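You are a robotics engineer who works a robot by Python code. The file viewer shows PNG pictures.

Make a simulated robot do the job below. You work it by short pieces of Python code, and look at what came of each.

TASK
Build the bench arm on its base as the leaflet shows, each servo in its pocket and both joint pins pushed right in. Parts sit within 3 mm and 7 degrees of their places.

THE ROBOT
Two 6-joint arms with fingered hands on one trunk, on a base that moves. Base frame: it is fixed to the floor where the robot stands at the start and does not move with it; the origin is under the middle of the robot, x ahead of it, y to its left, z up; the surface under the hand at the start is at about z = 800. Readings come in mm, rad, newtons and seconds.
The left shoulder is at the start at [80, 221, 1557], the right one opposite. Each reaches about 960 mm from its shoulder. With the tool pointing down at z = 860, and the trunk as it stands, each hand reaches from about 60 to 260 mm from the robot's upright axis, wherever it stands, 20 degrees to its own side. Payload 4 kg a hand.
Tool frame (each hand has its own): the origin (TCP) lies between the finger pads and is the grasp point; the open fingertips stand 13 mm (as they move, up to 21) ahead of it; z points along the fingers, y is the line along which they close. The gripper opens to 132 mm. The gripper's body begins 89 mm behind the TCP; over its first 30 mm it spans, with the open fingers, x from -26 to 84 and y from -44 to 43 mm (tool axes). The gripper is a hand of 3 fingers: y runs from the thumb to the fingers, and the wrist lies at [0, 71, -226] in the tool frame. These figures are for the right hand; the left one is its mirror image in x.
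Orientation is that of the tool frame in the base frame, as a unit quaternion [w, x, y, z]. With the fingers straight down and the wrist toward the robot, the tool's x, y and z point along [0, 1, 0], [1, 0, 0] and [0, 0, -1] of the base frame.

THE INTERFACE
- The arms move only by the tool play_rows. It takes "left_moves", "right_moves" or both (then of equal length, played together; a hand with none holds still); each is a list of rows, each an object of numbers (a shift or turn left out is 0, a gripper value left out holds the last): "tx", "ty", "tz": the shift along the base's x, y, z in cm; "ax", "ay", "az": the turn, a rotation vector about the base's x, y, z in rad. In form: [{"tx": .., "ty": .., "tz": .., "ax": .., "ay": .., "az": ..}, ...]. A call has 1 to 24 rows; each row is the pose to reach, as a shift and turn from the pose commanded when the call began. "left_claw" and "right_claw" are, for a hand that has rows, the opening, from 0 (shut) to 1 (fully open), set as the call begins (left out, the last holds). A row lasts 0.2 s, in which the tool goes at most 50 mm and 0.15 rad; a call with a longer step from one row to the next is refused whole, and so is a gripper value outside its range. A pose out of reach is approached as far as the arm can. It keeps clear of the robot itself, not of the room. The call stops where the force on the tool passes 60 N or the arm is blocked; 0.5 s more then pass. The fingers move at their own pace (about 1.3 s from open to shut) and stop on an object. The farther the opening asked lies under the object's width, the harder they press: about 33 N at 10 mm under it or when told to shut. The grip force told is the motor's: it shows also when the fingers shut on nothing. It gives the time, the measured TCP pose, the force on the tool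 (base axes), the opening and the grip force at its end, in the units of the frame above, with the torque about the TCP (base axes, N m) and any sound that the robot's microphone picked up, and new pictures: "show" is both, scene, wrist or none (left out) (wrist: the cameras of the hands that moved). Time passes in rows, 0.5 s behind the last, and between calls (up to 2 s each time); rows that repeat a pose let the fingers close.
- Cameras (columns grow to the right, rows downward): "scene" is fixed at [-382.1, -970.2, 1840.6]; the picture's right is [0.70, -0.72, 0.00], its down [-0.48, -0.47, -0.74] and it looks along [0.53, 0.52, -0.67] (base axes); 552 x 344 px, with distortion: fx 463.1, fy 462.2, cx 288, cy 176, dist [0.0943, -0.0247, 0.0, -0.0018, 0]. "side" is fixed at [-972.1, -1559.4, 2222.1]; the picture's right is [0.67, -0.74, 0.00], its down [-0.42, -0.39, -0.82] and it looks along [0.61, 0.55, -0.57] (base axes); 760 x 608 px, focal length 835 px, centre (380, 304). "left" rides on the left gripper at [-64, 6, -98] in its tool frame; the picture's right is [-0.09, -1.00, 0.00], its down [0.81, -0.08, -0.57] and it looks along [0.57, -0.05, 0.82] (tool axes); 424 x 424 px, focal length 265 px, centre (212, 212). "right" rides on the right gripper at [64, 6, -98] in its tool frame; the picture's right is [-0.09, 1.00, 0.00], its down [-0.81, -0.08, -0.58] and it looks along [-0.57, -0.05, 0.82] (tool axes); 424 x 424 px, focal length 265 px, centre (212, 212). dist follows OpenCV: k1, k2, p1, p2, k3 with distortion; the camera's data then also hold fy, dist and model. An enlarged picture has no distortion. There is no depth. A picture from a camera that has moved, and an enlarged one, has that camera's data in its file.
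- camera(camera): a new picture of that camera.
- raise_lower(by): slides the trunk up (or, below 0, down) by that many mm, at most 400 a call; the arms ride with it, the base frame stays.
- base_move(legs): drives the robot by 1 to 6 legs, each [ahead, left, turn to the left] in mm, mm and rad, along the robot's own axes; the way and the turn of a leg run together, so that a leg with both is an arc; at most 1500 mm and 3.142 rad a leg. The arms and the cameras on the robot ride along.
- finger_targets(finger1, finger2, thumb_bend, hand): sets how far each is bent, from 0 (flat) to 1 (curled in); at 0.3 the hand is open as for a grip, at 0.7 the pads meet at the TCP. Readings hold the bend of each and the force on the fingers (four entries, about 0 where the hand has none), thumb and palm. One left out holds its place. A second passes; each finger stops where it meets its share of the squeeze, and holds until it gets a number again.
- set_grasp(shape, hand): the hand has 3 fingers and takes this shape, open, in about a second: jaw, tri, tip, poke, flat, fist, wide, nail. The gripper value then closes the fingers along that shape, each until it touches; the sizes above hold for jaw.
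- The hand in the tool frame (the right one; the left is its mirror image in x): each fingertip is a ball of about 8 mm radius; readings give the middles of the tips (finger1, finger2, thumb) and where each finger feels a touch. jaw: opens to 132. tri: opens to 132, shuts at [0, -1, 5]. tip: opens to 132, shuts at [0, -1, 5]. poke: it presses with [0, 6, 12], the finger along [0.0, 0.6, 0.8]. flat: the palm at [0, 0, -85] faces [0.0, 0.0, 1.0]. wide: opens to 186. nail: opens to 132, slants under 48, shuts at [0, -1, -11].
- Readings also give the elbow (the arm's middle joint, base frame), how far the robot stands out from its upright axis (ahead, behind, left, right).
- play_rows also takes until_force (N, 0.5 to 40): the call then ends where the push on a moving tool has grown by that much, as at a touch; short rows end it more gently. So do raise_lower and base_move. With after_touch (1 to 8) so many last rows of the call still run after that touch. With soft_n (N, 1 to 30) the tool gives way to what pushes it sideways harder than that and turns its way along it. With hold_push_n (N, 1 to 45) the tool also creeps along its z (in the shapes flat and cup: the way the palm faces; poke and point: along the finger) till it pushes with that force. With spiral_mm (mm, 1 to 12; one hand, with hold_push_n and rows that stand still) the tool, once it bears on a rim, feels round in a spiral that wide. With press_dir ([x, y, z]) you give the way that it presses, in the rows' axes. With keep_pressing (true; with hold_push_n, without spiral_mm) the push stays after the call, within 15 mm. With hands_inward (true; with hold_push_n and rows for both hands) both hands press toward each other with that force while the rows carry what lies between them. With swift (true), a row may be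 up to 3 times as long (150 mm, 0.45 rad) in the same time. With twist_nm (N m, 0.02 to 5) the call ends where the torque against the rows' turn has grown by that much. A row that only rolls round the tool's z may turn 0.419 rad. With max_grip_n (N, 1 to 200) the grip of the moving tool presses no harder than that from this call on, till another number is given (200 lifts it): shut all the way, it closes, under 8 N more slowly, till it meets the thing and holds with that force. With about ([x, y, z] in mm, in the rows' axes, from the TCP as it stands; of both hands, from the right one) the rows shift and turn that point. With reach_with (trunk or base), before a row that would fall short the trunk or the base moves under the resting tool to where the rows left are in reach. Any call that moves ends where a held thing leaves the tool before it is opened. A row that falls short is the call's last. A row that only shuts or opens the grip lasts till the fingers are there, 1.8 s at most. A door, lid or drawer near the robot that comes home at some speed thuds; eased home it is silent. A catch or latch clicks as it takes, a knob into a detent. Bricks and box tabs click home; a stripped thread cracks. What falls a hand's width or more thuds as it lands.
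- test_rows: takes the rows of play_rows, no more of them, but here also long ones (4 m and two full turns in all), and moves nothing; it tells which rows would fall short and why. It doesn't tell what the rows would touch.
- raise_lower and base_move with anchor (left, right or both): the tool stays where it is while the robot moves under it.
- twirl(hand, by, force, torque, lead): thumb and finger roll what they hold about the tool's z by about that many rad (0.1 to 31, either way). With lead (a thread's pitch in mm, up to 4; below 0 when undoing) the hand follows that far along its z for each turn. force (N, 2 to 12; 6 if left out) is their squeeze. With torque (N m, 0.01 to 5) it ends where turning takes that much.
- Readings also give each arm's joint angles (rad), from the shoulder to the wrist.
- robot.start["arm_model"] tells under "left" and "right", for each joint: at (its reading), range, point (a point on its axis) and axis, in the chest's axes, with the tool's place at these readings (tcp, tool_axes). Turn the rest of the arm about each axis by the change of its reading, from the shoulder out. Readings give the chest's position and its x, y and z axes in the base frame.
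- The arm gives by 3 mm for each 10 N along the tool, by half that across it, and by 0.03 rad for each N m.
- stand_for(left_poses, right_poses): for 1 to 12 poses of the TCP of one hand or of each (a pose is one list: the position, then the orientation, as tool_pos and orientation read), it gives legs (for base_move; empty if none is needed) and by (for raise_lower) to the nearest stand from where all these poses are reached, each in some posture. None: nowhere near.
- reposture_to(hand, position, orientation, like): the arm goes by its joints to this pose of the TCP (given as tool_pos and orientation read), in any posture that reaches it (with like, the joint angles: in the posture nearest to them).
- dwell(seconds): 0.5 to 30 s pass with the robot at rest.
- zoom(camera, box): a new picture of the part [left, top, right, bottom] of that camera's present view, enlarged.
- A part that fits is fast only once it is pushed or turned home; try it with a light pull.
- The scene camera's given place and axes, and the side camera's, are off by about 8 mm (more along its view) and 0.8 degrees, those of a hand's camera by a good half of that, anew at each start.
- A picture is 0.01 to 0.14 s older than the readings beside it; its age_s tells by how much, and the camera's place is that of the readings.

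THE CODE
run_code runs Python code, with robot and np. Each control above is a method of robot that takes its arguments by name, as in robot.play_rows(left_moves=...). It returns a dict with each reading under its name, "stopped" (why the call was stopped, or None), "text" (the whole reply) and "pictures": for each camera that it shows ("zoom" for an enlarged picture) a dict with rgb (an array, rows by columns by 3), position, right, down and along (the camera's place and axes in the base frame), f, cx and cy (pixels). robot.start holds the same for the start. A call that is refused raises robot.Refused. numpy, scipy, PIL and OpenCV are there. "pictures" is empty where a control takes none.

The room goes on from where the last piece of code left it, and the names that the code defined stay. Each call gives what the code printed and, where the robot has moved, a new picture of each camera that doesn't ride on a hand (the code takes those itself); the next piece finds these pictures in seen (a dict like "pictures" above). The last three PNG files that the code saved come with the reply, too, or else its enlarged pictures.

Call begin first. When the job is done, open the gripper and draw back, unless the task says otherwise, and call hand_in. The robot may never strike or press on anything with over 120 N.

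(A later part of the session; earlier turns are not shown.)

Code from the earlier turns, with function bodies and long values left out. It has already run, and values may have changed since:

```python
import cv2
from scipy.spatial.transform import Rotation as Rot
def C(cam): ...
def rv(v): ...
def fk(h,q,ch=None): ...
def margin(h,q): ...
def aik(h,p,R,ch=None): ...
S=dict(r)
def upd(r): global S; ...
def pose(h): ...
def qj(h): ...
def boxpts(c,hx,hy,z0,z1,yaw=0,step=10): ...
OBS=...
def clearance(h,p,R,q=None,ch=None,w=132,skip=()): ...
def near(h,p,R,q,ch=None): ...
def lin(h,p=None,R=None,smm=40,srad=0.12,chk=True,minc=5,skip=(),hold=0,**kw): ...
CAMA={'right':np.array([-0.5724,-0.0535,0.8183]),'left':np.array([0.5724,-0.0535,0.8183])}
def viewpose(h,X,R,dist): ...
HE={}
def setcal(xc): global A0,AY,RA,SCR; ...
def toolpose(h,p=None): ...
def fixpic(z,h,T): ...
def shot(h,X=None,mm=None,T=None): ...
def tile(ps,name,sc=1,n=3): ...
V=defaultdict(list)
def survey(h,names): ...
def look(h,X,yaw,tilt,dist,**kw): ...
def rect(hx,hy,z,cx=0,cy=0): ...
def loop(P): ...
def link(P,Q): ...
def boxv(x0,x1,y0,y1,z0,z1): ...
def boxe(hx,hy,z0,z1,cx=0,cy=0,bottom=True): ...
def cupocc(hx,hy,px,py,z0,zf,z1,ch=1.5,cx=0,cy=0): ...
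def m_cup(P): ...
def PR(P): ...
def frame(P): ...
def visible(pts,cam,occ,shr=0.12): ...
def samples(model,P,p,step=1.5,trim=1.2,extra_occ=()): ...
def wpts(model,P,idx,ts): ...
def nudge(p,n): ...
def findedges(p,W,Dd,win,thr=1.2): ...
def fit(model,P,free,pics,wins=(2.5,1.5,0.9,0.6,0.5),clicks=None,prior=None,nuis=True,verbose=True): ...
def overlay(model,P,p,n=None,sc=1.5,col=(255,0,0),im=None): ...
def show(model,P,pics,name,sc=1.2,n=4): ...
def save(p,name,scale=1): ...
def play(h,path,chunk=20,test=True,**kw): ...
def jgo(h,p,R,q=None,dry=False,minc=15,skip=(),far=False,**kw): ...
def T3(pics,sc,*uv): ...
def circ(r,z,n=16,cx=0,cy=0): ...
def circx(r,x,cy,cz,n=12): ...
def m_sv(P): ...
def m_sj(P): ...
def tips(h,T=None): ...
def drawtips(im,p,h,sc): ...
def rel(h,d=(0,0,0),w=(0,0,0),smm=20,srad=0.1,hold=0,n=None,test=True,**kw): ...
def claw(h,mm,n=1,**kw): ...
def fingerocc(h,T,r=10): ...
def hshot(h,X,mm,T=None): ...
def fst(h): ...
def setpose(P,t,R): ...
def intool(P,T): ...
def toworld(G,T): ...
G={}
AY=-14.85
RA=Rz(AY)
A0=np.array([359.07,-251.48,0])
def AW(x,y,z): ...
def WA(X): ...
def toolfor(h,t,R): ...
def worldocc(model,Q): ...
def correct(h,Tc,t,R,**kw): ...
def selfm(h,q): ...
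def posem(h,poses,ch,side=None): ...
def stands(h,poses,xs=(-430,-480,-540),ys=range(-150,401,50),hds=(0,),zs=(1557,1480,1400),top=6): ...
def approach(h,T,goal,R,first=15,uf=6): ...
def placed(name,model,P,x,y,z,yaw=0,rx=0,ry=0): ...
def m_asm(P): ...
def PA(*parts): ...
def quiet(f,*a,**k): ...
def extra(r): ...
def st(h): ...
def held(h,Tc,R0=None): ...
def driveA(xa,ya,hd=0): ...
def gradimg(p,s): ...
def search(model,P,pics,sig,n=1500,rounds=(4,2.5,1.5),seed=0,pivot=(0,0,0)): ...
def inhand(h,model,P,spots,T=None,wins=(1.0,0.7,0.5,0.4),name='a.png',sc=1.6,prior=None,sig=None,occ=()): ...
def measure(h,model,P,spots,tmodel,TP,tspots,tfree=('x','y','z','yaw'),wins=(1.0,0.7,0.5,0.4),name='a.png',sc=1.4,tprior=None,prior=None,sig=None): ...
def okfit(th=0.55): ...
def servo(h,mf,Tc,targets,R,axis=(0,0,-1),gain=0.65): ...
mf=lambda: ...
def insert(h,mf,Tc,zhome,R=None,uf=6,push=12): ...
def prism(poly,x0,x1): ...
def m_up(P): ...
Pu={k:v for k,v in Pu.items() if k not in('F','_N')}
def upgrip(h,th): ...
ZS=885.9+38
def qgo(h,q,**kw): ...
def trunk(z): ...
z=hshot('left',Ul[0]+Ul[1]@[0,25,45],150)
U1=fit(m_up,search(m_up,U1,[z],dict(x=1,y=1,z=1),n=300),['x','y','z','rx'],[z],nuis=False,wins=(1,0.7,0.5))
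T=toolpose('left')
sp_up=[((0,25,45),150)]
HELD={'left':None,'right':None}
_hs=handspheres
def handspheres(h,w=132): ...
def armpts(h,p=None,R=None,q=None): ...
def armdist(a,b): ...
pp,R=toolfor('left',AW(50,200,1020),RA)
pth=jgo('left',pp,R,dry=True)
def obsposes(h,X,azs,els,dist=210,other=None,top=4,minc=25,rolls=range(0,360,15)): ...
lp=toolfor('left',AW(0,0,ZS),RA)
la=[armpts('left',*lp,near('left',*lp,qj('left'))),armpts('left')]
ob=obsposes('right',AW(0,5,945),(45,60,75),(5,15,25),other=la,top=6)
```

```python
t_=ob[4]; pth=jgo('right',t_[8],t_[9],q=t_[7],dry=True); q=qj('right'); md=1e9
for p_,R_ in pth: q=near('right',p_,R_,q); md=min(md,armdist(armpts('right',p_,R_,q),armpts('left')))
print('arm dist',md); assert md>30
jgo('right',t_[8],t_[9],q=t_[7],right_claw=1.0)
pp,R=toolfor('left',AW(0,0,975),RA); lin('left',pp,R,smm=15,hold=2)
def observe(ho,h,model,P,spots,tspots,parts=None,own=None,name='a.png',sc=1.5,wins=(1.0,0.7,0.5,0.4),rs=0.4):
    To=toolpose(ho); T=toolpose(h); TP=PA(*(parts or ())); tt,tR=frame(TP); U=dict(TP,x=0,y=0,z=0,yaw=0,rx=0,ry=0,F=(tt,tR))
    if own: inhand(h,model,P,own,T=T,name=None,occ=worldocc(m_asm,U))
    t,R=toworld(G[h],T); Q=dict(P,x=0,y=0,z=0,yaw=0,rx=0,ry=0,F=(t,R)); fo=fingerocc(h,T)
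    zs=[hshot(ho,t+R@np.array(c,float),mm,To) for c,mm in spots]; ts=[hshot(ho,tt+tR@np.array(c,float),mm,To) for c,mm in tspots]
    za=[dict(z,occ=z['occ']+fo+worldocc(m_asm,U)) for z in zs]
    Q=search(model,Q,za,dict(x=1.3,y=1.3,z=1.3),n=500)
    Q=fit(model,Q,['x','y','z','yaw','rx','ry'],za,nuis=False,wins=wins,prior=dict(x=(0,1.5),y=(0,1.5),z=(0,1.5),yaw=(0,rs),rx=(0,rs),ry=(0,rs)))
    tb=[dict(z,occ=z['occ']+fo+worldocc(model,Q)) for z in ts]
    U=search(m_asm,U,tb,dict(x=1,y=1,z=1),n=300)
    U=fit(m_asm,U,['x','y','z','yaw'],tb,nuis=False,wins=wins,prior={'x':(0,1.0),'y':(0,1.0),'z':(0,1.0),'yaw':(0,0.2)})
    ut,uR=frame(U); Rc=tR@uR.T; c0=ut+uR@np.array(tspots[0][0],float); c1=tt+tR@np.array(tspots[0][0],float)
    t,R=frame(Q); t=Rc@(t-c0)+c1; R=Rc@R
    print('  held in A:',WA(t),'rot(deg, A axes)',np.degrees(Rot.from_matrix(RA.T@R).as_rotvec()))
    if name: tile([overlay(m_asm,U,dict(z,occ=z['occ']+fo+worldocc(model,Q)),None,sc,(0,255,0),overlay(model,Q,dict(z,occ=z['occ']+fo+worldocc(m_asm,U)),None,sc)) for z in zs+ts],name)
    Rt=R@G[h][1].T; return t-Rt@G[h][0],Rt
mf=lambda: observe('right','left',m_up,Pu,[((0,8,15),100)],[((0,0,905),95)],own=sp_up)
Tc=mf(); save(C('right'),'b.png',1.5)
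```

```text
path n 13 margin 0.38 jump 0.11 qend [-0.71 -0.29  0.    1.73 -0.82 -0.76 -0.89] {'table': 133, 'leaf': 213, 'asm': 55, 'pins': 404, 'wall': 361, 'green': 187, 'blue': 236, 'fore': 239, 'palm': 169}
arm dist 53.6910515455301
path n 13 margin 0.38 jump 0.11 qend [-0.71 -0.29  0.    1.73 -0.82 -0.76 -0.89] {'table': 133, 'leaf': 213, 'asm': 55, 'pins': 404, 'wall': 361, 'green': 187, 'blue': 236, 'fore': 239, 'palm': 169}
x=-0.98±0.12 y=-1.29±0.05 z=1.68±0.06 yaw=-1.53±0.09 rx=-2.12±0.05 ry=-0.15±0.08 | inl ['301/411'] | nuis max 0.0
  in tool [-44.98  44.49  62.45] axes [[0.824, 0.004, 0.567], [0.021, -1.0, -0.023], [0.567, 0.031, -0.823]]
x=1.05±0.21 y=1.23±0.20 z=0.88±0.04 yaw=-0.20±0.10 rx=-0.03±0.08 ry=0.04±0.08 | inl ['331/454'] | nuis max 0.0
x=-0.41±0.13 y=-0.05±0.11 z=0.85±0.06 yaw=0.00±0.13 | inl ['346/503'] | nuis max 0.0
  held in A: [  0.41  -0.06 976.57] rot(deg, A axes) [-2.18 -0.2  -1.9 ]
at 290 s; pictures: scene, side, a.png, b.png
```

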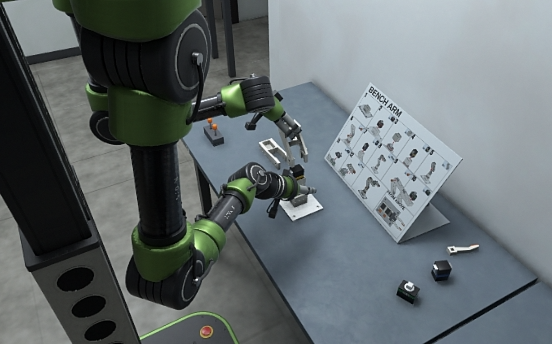

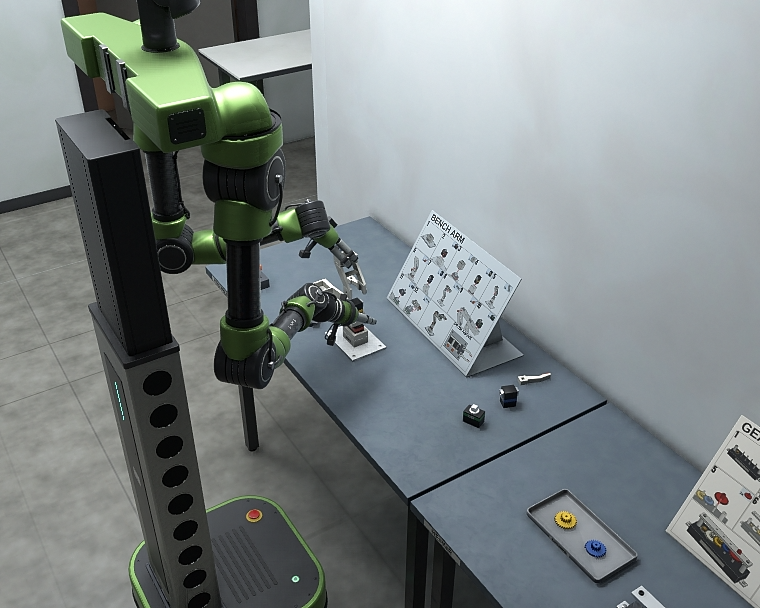

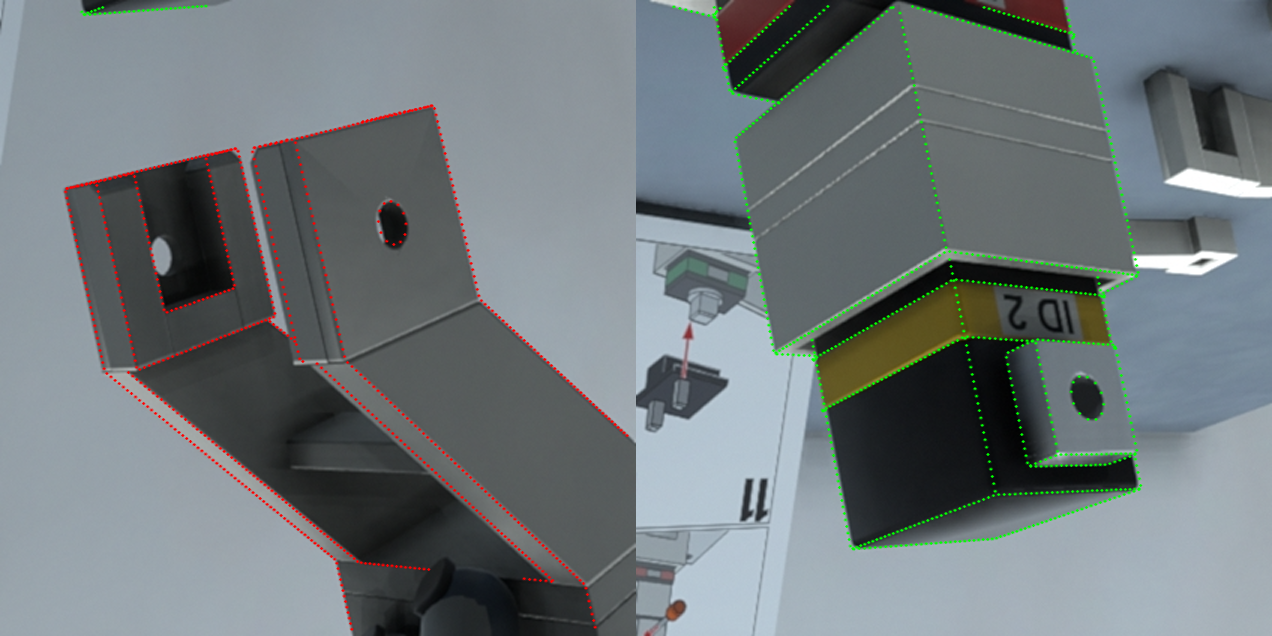

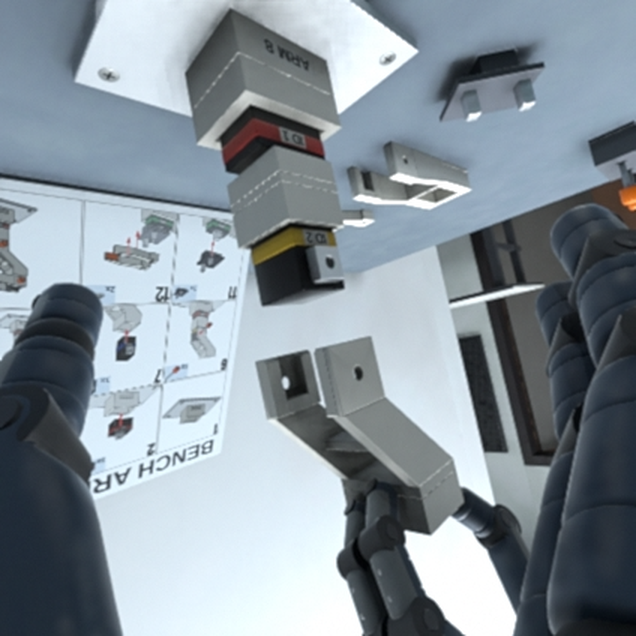

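```python
Tc=servo('left',mf,Tc,[AW(0,0,968),AW(0,0,960),AW(0,0,956),AW(0,0,954)],RA); st('left'); fst('left')
```

```text
held A [  0.48   0.39 968.06] rot [-0.03 -0.03 -0.25] inl [" ['295/412'] ", " ['298/431'] ", " ['346/506'] "]
  held A [ -0.17   0.46 960.36] rot [ 0.02 -0.02 -0.15] inl [" ['295/411'] ", " ['304/436'] ", " ['347/504'] "]
  held A [  0.28   0.   955.6 ] rot [0.05 0.03 0.4 ] inl [" ['294/411'] ", " ['287/440'] ", " ['339/495'] "]
  held A [  0.26  -1.08 955.09] rot [-0.2  -0.37 -0.06] inl [" ['295/412'] ", " ['284/449'] ", " ['337/491'] "]
left pos [ 367.6 -212.3 1032.5] A [  -1.8    40.06 1032.5 ] yaw -103.3 z [0.557, -0.113, -0.823] F_A [-0.59  0.26 -0.4 ] T [-0.05, 0.04, -0.01] w 35.0 gf 29.8 q [-0.5  -0.14  0.    1.93 -0.92 -1.67 -0.97]
  fingers [13.6, 14.2, 0.0, 0.0, 27.9, 0.0] [[-11.7, 23.8, 3.8], [12.2, 22.3, 3.5], [-0.1, -25.9, 4.5]] w 35.0 gf 29.8 F [-0.5, 0.4, -0.4]
at 294 s; pictures: scene, side, a.png
```

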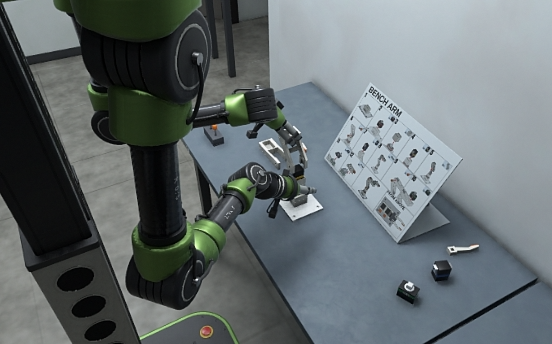

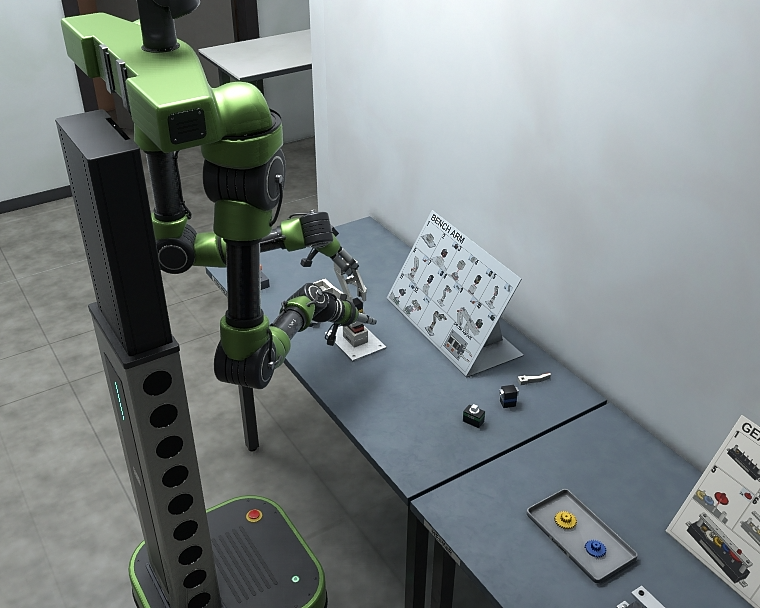

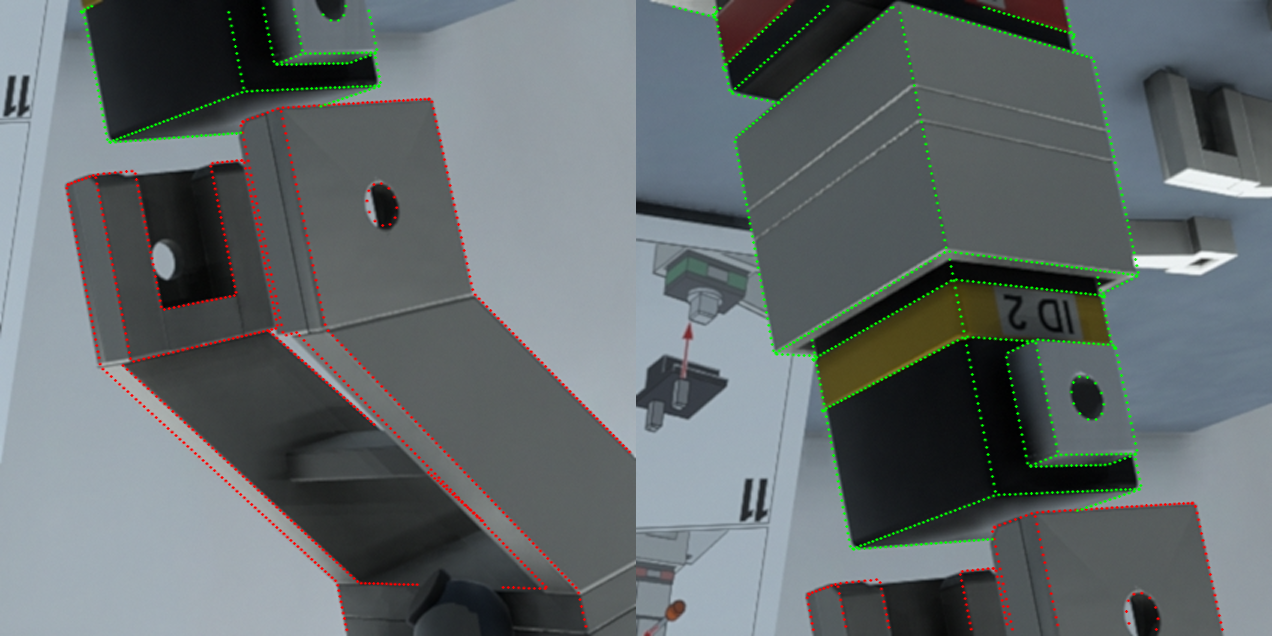

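```python
Tc=servo('left',mf,Tc,[AW(0,0,950),AW(0,0,948)],RA); st('left')
if not S['stopped']:
    e=WA(toworld(G['left'],Tc)[0]); rel('left',RA@[-0.5*e[0],-0.5*e[1],-7],smm=1.5,until_force=5); st('left'); Tc=quiet(mf); held('left',Tc)
```

```text
held A [  0.01  -0.71 949.43] rot [ 0.31 -0.88  0.81] inl [" ['306/424'] ", " ['273/450'] ", " ['313/464'] "]
  held A [  1.79  -0.09 947.99] rot [-0.15  0.32 -0.49] inl [" ['305/420'] ", " ['315/465'] ", " ['316/450'] "]
left pos [ 371.  -211.9 1027.2] A [   1.39   41.32 1027.2 ] yaw -103.9 z [0.54, -0.111, -0.834] F_A [ 0.37 -0.63  0.1 ] T [0.01, -0.02, 0.01] w 35.0 gf 29.5 q [-0.49 -0.13  0.    1.91 -0.9  -1.66 -0.99]
   >> stopped in row 5 (left hand): the force on the tool changed by as much as was asked; the commanded pose now lies on the row's line, as far along as the tool got
STOPPED stopped in row 5 (left hand): the force on the tool changed by as much as was asked; the commanded pose now lies on the row's line, as far along as the tool got
left pos [ 370.2 -211.9 1023.1] A [   0.61   41.11 1023.1 ] yaw -104.0 z [0.541, -0.113, -0.833] F_A [0.53 1.9  1.9 ] T [0.03, -0.04, -0.01] w 34.9 gf 30.5 q [-0.49 -0.13  0.    1.91 -0.9  -1.65 -0.98]
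  held A [  1.37   1.49 944.22] rot [ 0.6  -0.18 -0.28] inl [" ['310/420'] ", " ['281/438'] ", " ['305/434'] "]
at 298 s; pictures: scene, side, a.png
```

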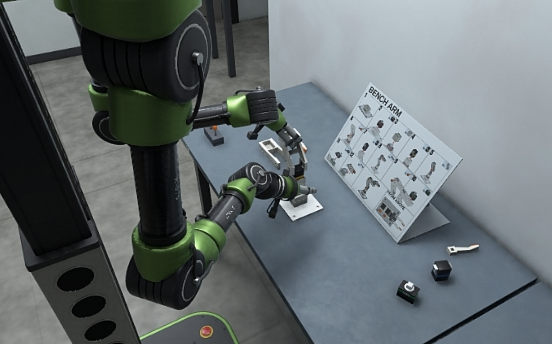

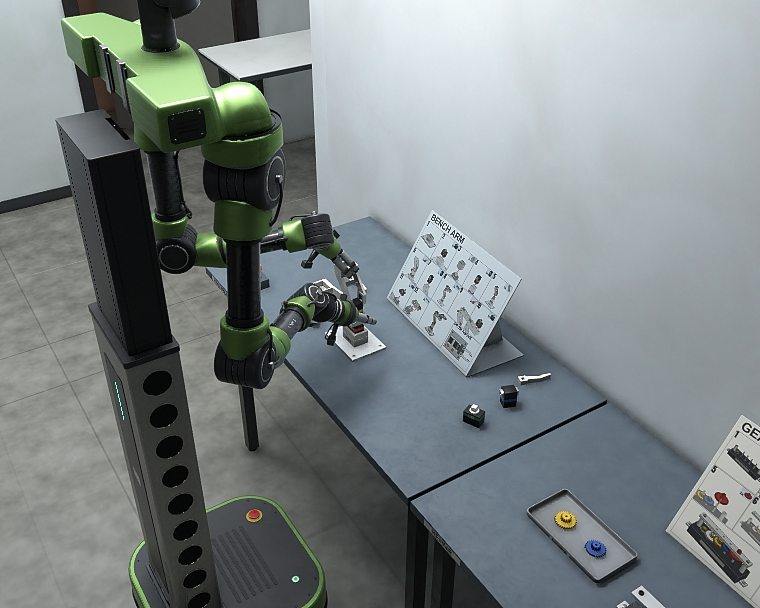

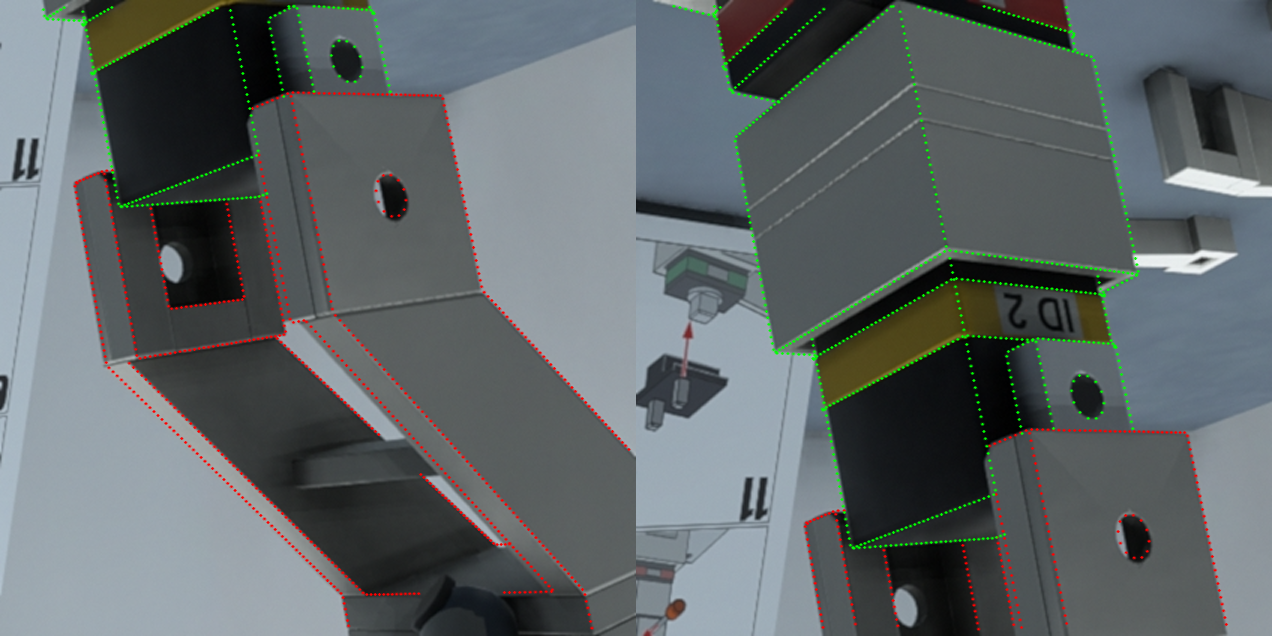

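```python
rel('left',RA@[0,0.7,-6],smm=1.5,until_force=7); st('left'); fst('left'); Tc=quiet(mf); held('left',Tc)
```

```text
left pos [ 370.3 -211.4 1018.1] A [   0.58   41.62 1018.1 ] yaw -104.0 z [0.541, -0.113, -0.833] F_A [0.75 1.85 0.6 ] T [0.07, -0.05, -0.02] w 34.9 gf 30.1 q [-0.49 -0.13  0.    1.89 -0.9  -1.64 -0.97]
  fingers [12.8, 14.8, 0.0, 0.0, 29.2, 0.0] [[-11.7, 23.8, 3.8], [11.6, 23.2, 4.3], [-0.8, -26.7, 2.3]] w 34.9 gf 30.1 F [1.2, 1.6, 0.6]
  held A [  1.38   1.54 939.03] rot [ 0.99 -0.36 -0.51] inl [" ['306/434'] ", " ['285/432'] ", " ['290/417'] "]
at 299 s; pictures: scene, side, a.png
```

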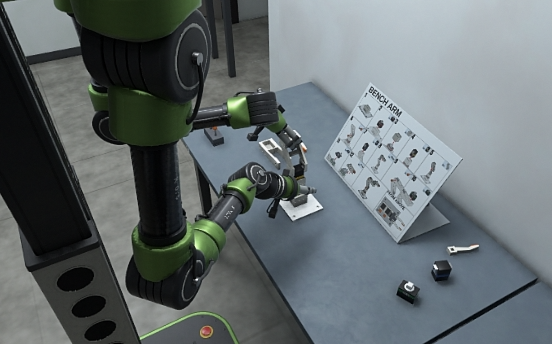

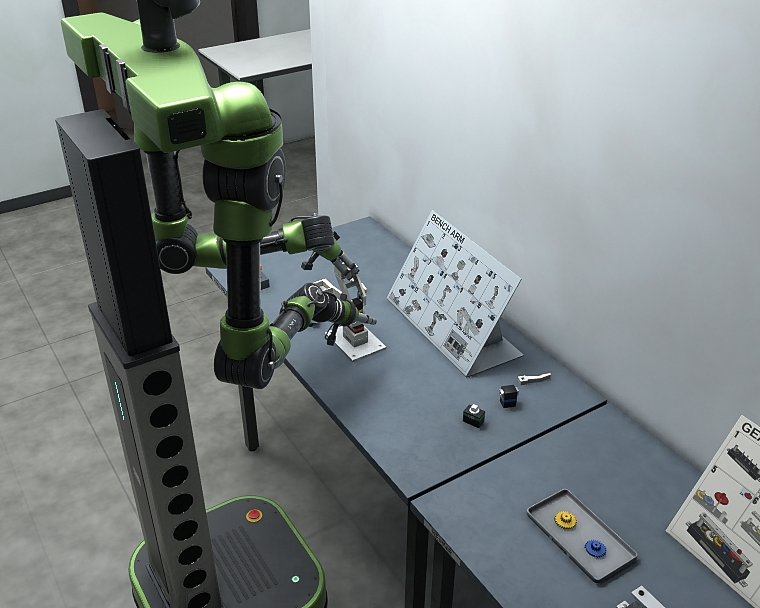

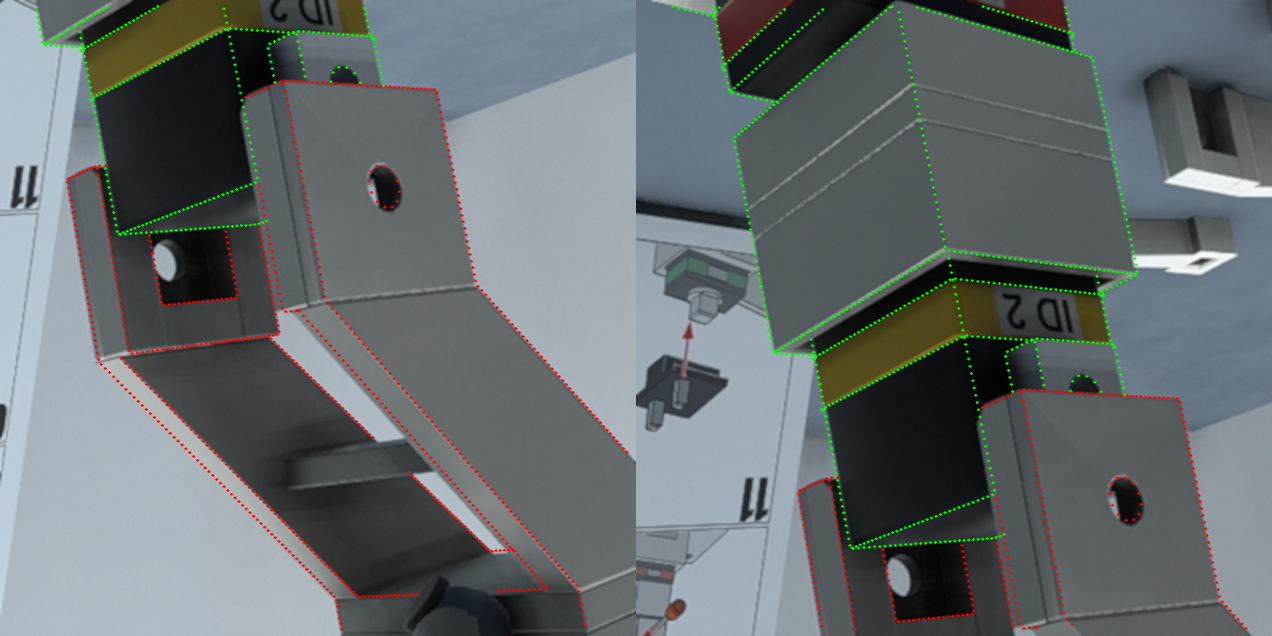

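```python
rel('left',RA@[0.4,1.0,-5],smm=1.5,until_force=7); st('left')
if not S['stopped']: rel('left',[0,0,-10.5],smm=1.5,until_force=7); st('left')
fst('left'); Tc=quiet(mf); held('left',Tc)
```

```text
left pos [ 370.7 -210.  1012.2] A [   0.61   43.08 1012.2 ] yaw -104.0 z [0.541, -0.113, -0.833] F_A [0.49 1.27 1.1 ] T [-0.01, -0.04, -0.04] w 34.9 gf 29.9 q [-0.49 -0.14  0.    1.88 -0.9  -1.63 -0.96]
left pos [ 371.  -209.1 1001.7] A [   0.67   44.02 1001.7 ] yaw -104.1 z [0.538, -0.117, -0.835] F_A [-0.73  0.01  0.8 ] T [-0.07, -0.02, -0.05] w 34.9 gf 29.8 q [-0.48 -0.14  0.    1.85 -0.89 -1.6  -0.94]
  fingers [13.8, 14.8, 0.0, 0.0, 28.5, 0.1] [[-11.7, 23.8, 3.8], [11.6, 23.2, 4.3], [-0.8, -26.7, 2.3]] w 34.9 gf 29.8 F [-0.7, 0.2, 0.8]
  held A [  1.8    1.9  923.06] rot [-0.05 -0.01 -0.51] inl [" ['267/394'] ", " ['269/398'] ", " ['271/364'] "]
at 302 s; pictures: scene, side, a.png
```

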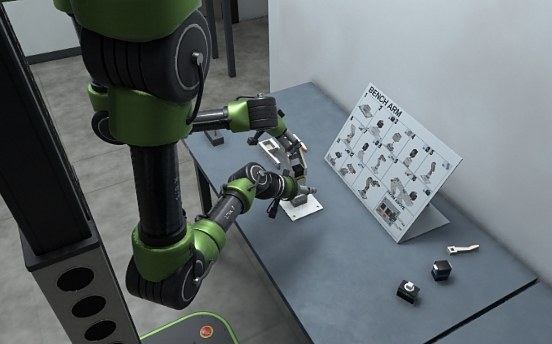

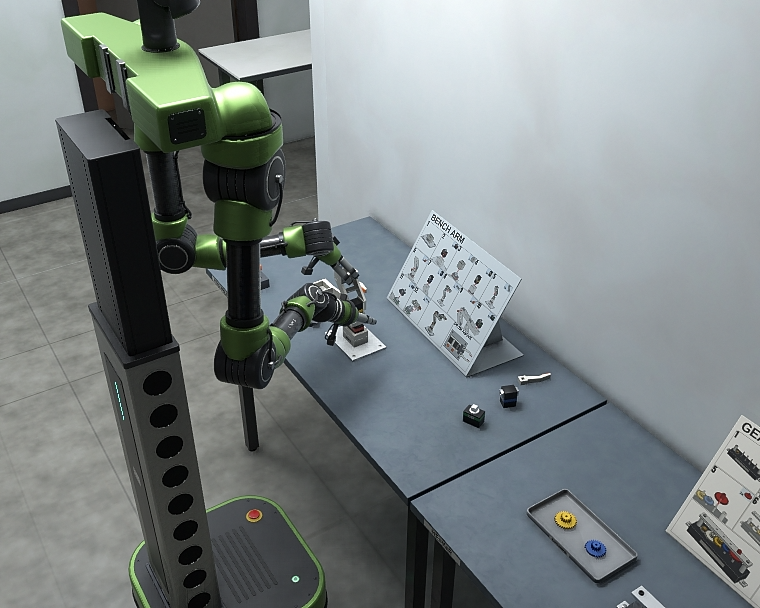

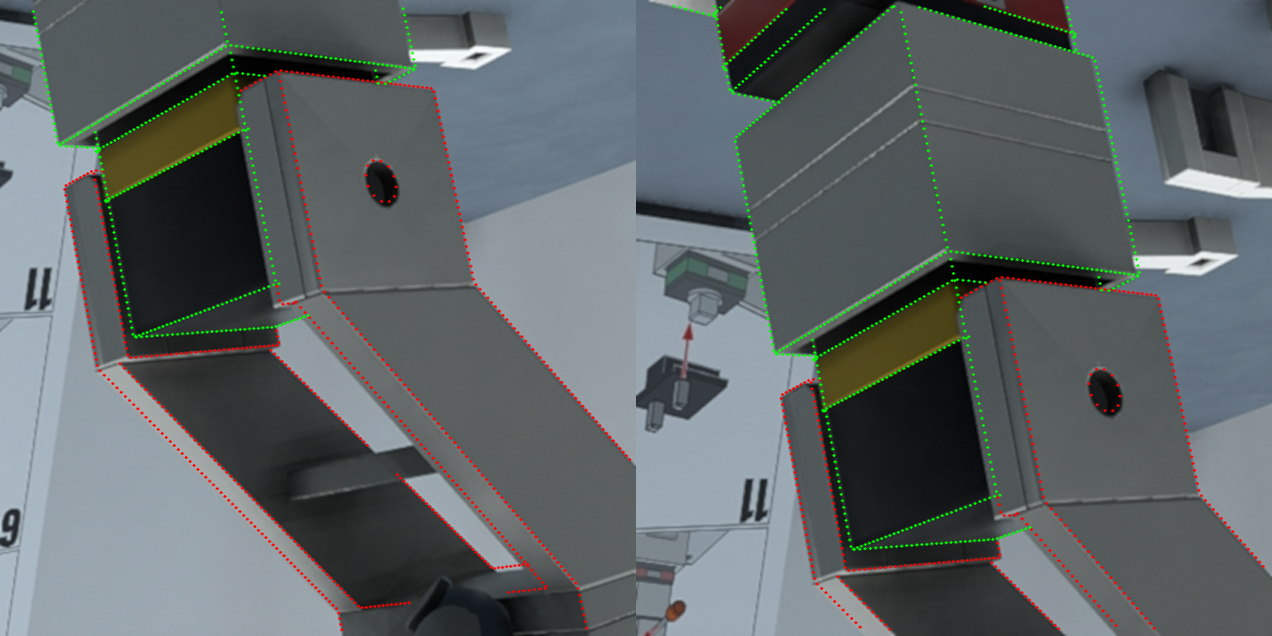

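```python
rel('left',[0,0,-9],smm=1,until_force=10); st('left'); fst('left'); Tc=quiet(mf); held('left',Tc)
```

```text
>> stopped in row 9 (left hand): the force on the tool changed by as much as was asked; the commanded pose now lies on the row's line, as far along as the tool got
STOPPED stopped in row 9 (left hand): the force on the tool changed by as much as was asked; the commanded pose now lies on the row's line, as far along as the tool got
left pos [ 370.8 -209.  1001.2] A [   0.45   44.07 1001.2 ] yaw -104.0 z [0.541, -0.115, -0.833] F_A [0.14 0.66 2.  ] T [-0.08, -0.01, -0.02] w 34.9 gf 30.2 q [-0.48 -0.14  0.    1.85 -0.9  -1.6  -0.94]
  fingers [13.6, 15.2, 0.0, 0.0, 29.7, 0.0] [[-11.7, 23.8, 3.8], [11.6, 23.2, 4.3], [-0.8, -26.7, 2.3]] w 34.9 gf 30.2 F [0.3, 0.6, 2.0]
  held A [  1.83   1.8  922.87] rot [-0.2  -0.34 -0.49] inl [" ['279/414'] ", " ['268/397'] ", " ['273/365'] "]
at 304 s; pictures: scene, side, a.png
```

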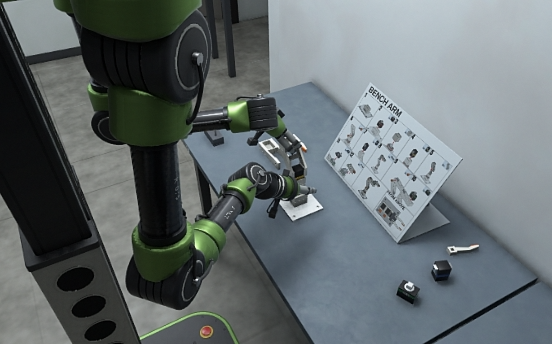

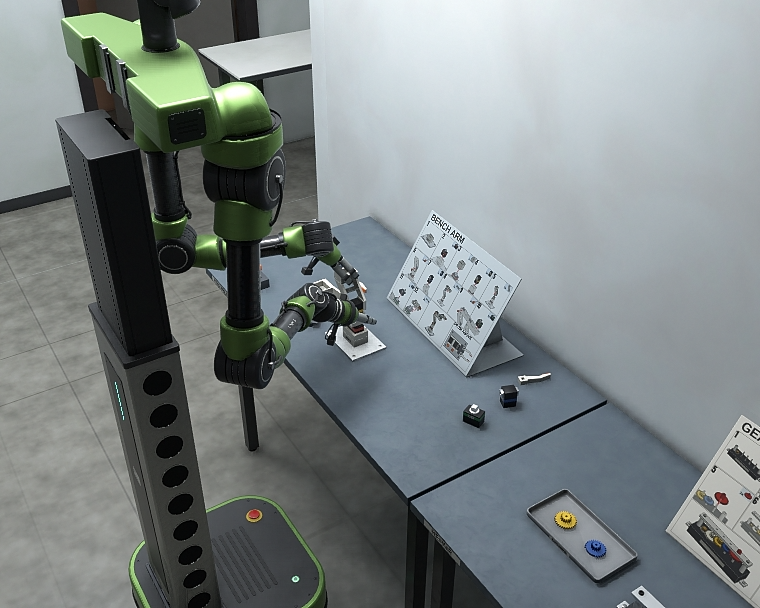

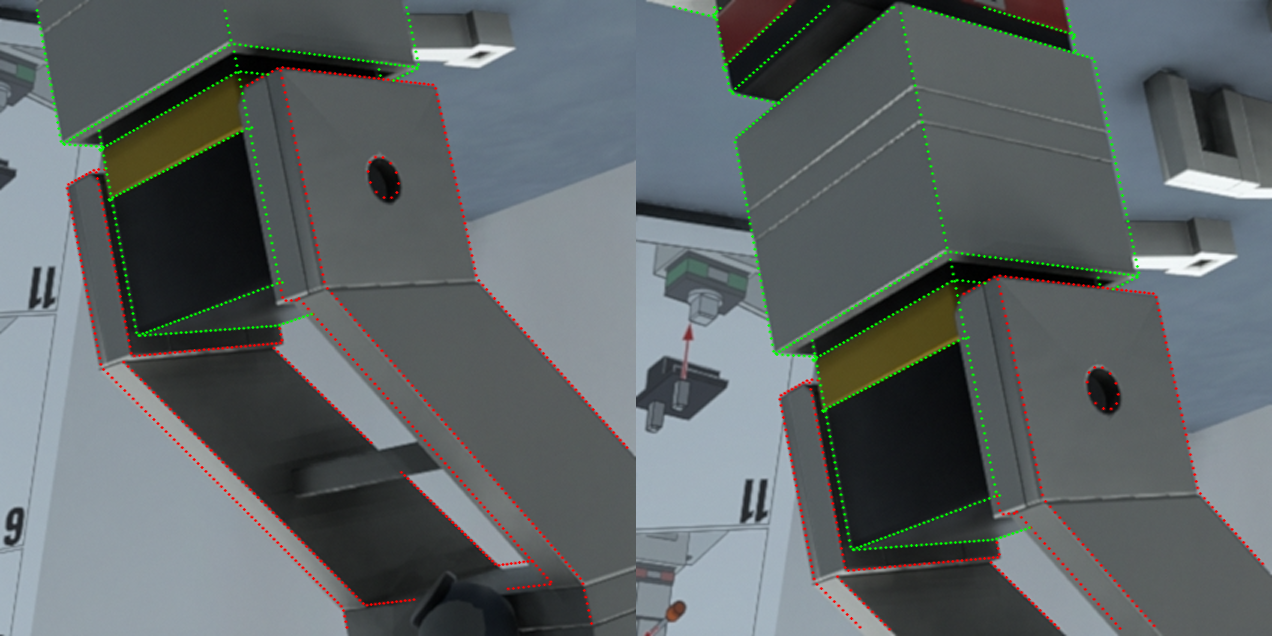

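```python
claw('left',42); claw('left',64); HELD['left']=None
R=pose('left')[1]; rel('left',-R[:,2]*45,smm=10); st('left')
placed('upper',m_up,Pu,0,0,923.4)
V['asm']=[]
def asmshots(h,spots):
    T=toolpose(h); L=[hshot(h,AW(*c),mm,T) for c,mm in spots]; o='left' if h=='right' else 'right'
    for z in L: z['occ']=z['occ']+fingerocc(o,pose(o))
    return L
L1=asmshots('right',[((0,0,915),100),((0,35,980),110)]); L2=asmshots('left',[((0,30,975),150)])
tile([overlay(m_asm,PA(),z,None,1.45) for z in L1+L2],'a.png')
```

```text
left pos [ 347.2 -204.8 1038.6] A [ -23.44   42.08 1038.6 ] yaw -104.0 z [0.54, -0.114, -0.834] F_A [-0.42  0.41 -0.2 ] T [0.01, 0.01, 0.03] w 63.3 gf 0.0 q [-0.53 -0.18  0.    2.   -0.91 -1.7  -0.99]
at 308 s; pictures: scene, side, a.png
```

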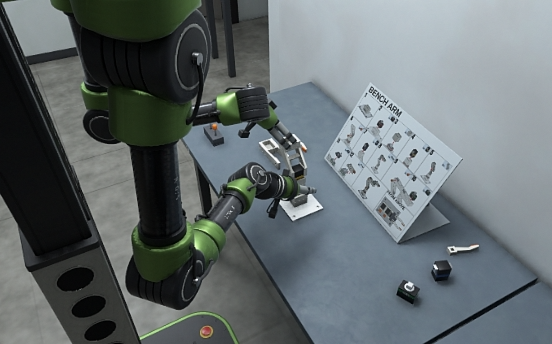

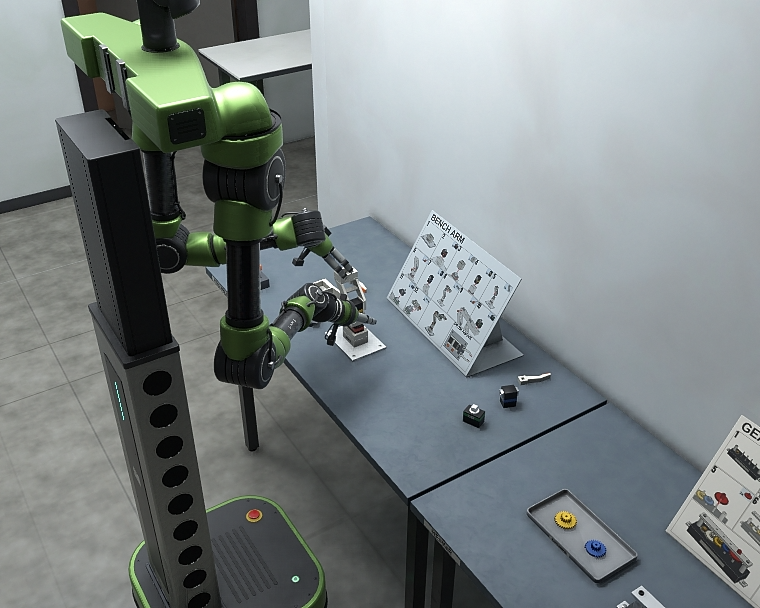

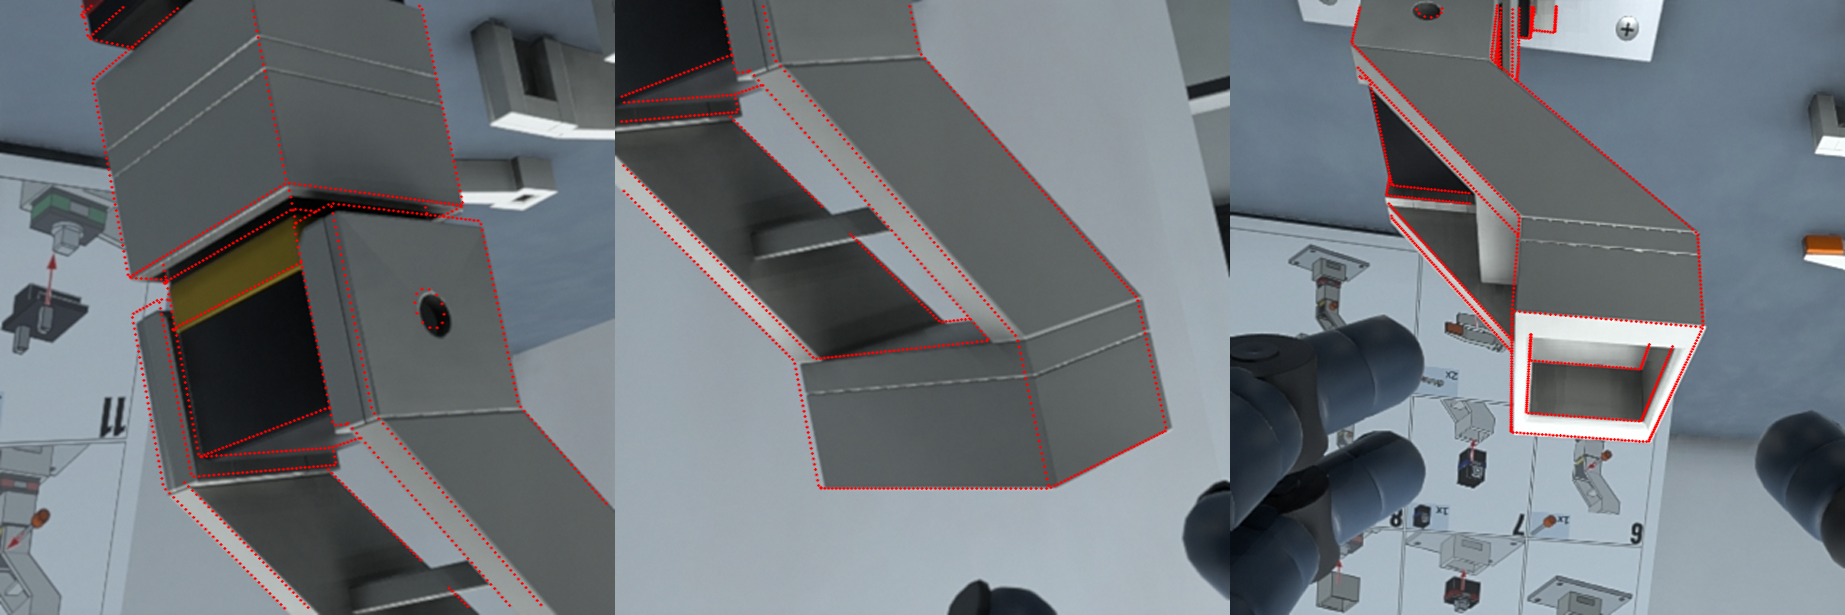

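```python
V['asm']=L1+L2
OBS['asm']=np.vstack([boxpts(A0,23,31,800,866,AY),boxpts(A0,26,19,866,940,AY),boxpts(AW(0,15,0),26,19,940,965,AY),boxpts(AW(0,32,0),26,19,960,985,AY),boxpts(AW(0,45,0),26,19,985,1010,AY)])
rel('left',RA@[-50,0,40],smm=20)
jgo('left',AW(-120,230,1080),pose('left')[1],minc=30); st('left')
ob=obsposes('right',AW(0,0,924),(0,),(0,),dist=225,top=5)
```

```text
path n 6 margin 0.19 jump 0.15 qend [ 0.18 -0.54  0.    2.37 -0.67 -1.22 -1.49] {'table': 251, 'leaf': 339, 'asm': 65, 'pins': 221, 'wall': 445, 'green': 512, 'blue': 545, 'fore': 247, 'palm': 216}
left pos [ 301.9    0.  1080.7] A [-119.71  228.43 1080.7 ] yaw -104.1 z [0.536, -0.115, -0.836] F_A [-0.95  0.06 -0.1 ] T [-0.01, 0.01, -0.02] w 63.3 gf 0.2 q [ 0.18 -0.55  0.    2.38 -0.67 -1.22 -1.49]
az 0 el 0 roll 345 m 0.40 cl 69 arm 114 [-1.22 -0.    0.    1.33 -0.88 -1.6   0.21] [-107.87    1.43  920.55]
az 0 el 0 roll 0 m 0.61 cl 67 arm 134 [-1.18 -0.09  0.    1.43 -0.81 -1.4   0.34] [-107.87    2.28  921.04]
az 0 el 0 roll 15 m 0.73 cl 56 arm 146 [-1.13 -0.17  0.    1.47 -0.76 -1.16  0.49] [-107.87    2.97  921.73]
az 0 el 0 roll 330 m 0.24 cl 75 arm 106 [-1.25  0.1   0.    1.18 -0.97 -1.76  0.08] [-107.87    0.49  920.29]
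az 0 el 0 roll 30 m 0.73 cl 47 arm 149 [-1.08 -0.22  0.    1.46 -0.75 -0.88  0.66] [-107.87    3.46  922.57]
at 311 s; pictures: scene, side
```

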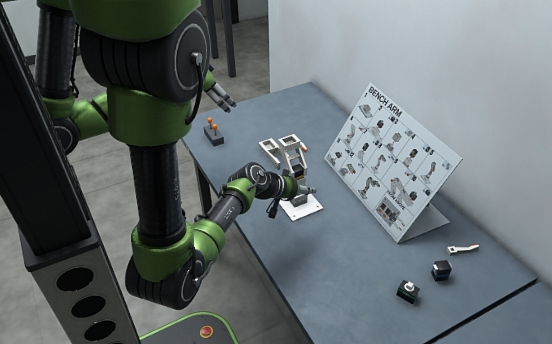

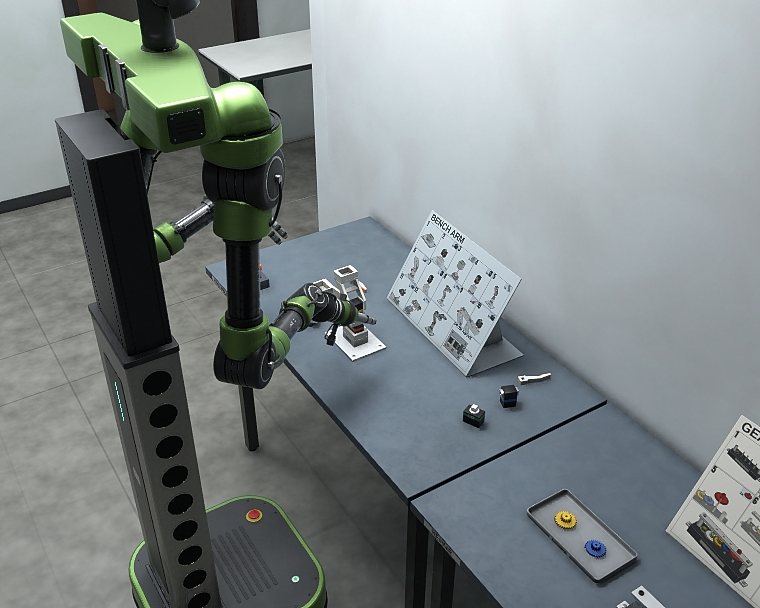

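```python
def camto(h,X,v,R,dist):
    # put the calibrated camera exactly on the line through X along v
    return np.array(X)-np.array(v)*dist-R@HE[h][0]
def safe_jgo(h,p,R,q=None,mind=30,**kw):
    o='left' if h=='right' else 'right'; pth=quiet(jgo,h,p,R,q=q,dry=True); qq=qj(h); md=1e9; ao=armpts(o)
    for p_,R_ in pth: qq=near(h,p_,R_,qq); md=min(md,armdist(armpts(h,p_,R_,qq),ao))
    print('arm dist %.0f'%md); assert md>mind
    return jgo(h,p,R,q=q,**kw)
t_=ob[1]; safe_jgo('right',camto('right',AW(0,0,924),RA[:,0],t_[9],225),t_[9],q=t_[7]); upd(robot.dwell(seconds=0.6))
L3=asmshots('right',[((-26,0,924),40),((0,0,880),110),((0,25,965),130)]); V['asm']+=L3; print(WA(L3[0]['position']))
tile([cv2.resize(L3[0]['rgb'],None,fx=1.45,fy=1.45)]+[overlay(m_asm,PA(),z,None,1.45) for z in L3[1:]],'a.png')
```

```text
arm dist 135
path n 9 margin 0.60 jump 0.15 qend [-1.19 -0.1   0.    1.43 -0.81 -1.41  0.35] {'table': 68, 'leaf': 223, 'asm': 47, 'pins': 305, 'wall': 405, 'green': 321, 'blue': 368, 'fore': 192, 'palm': 113}
[-225.61    1.83  924.94]
at 314 s; pictures: scene, side, a.png
```

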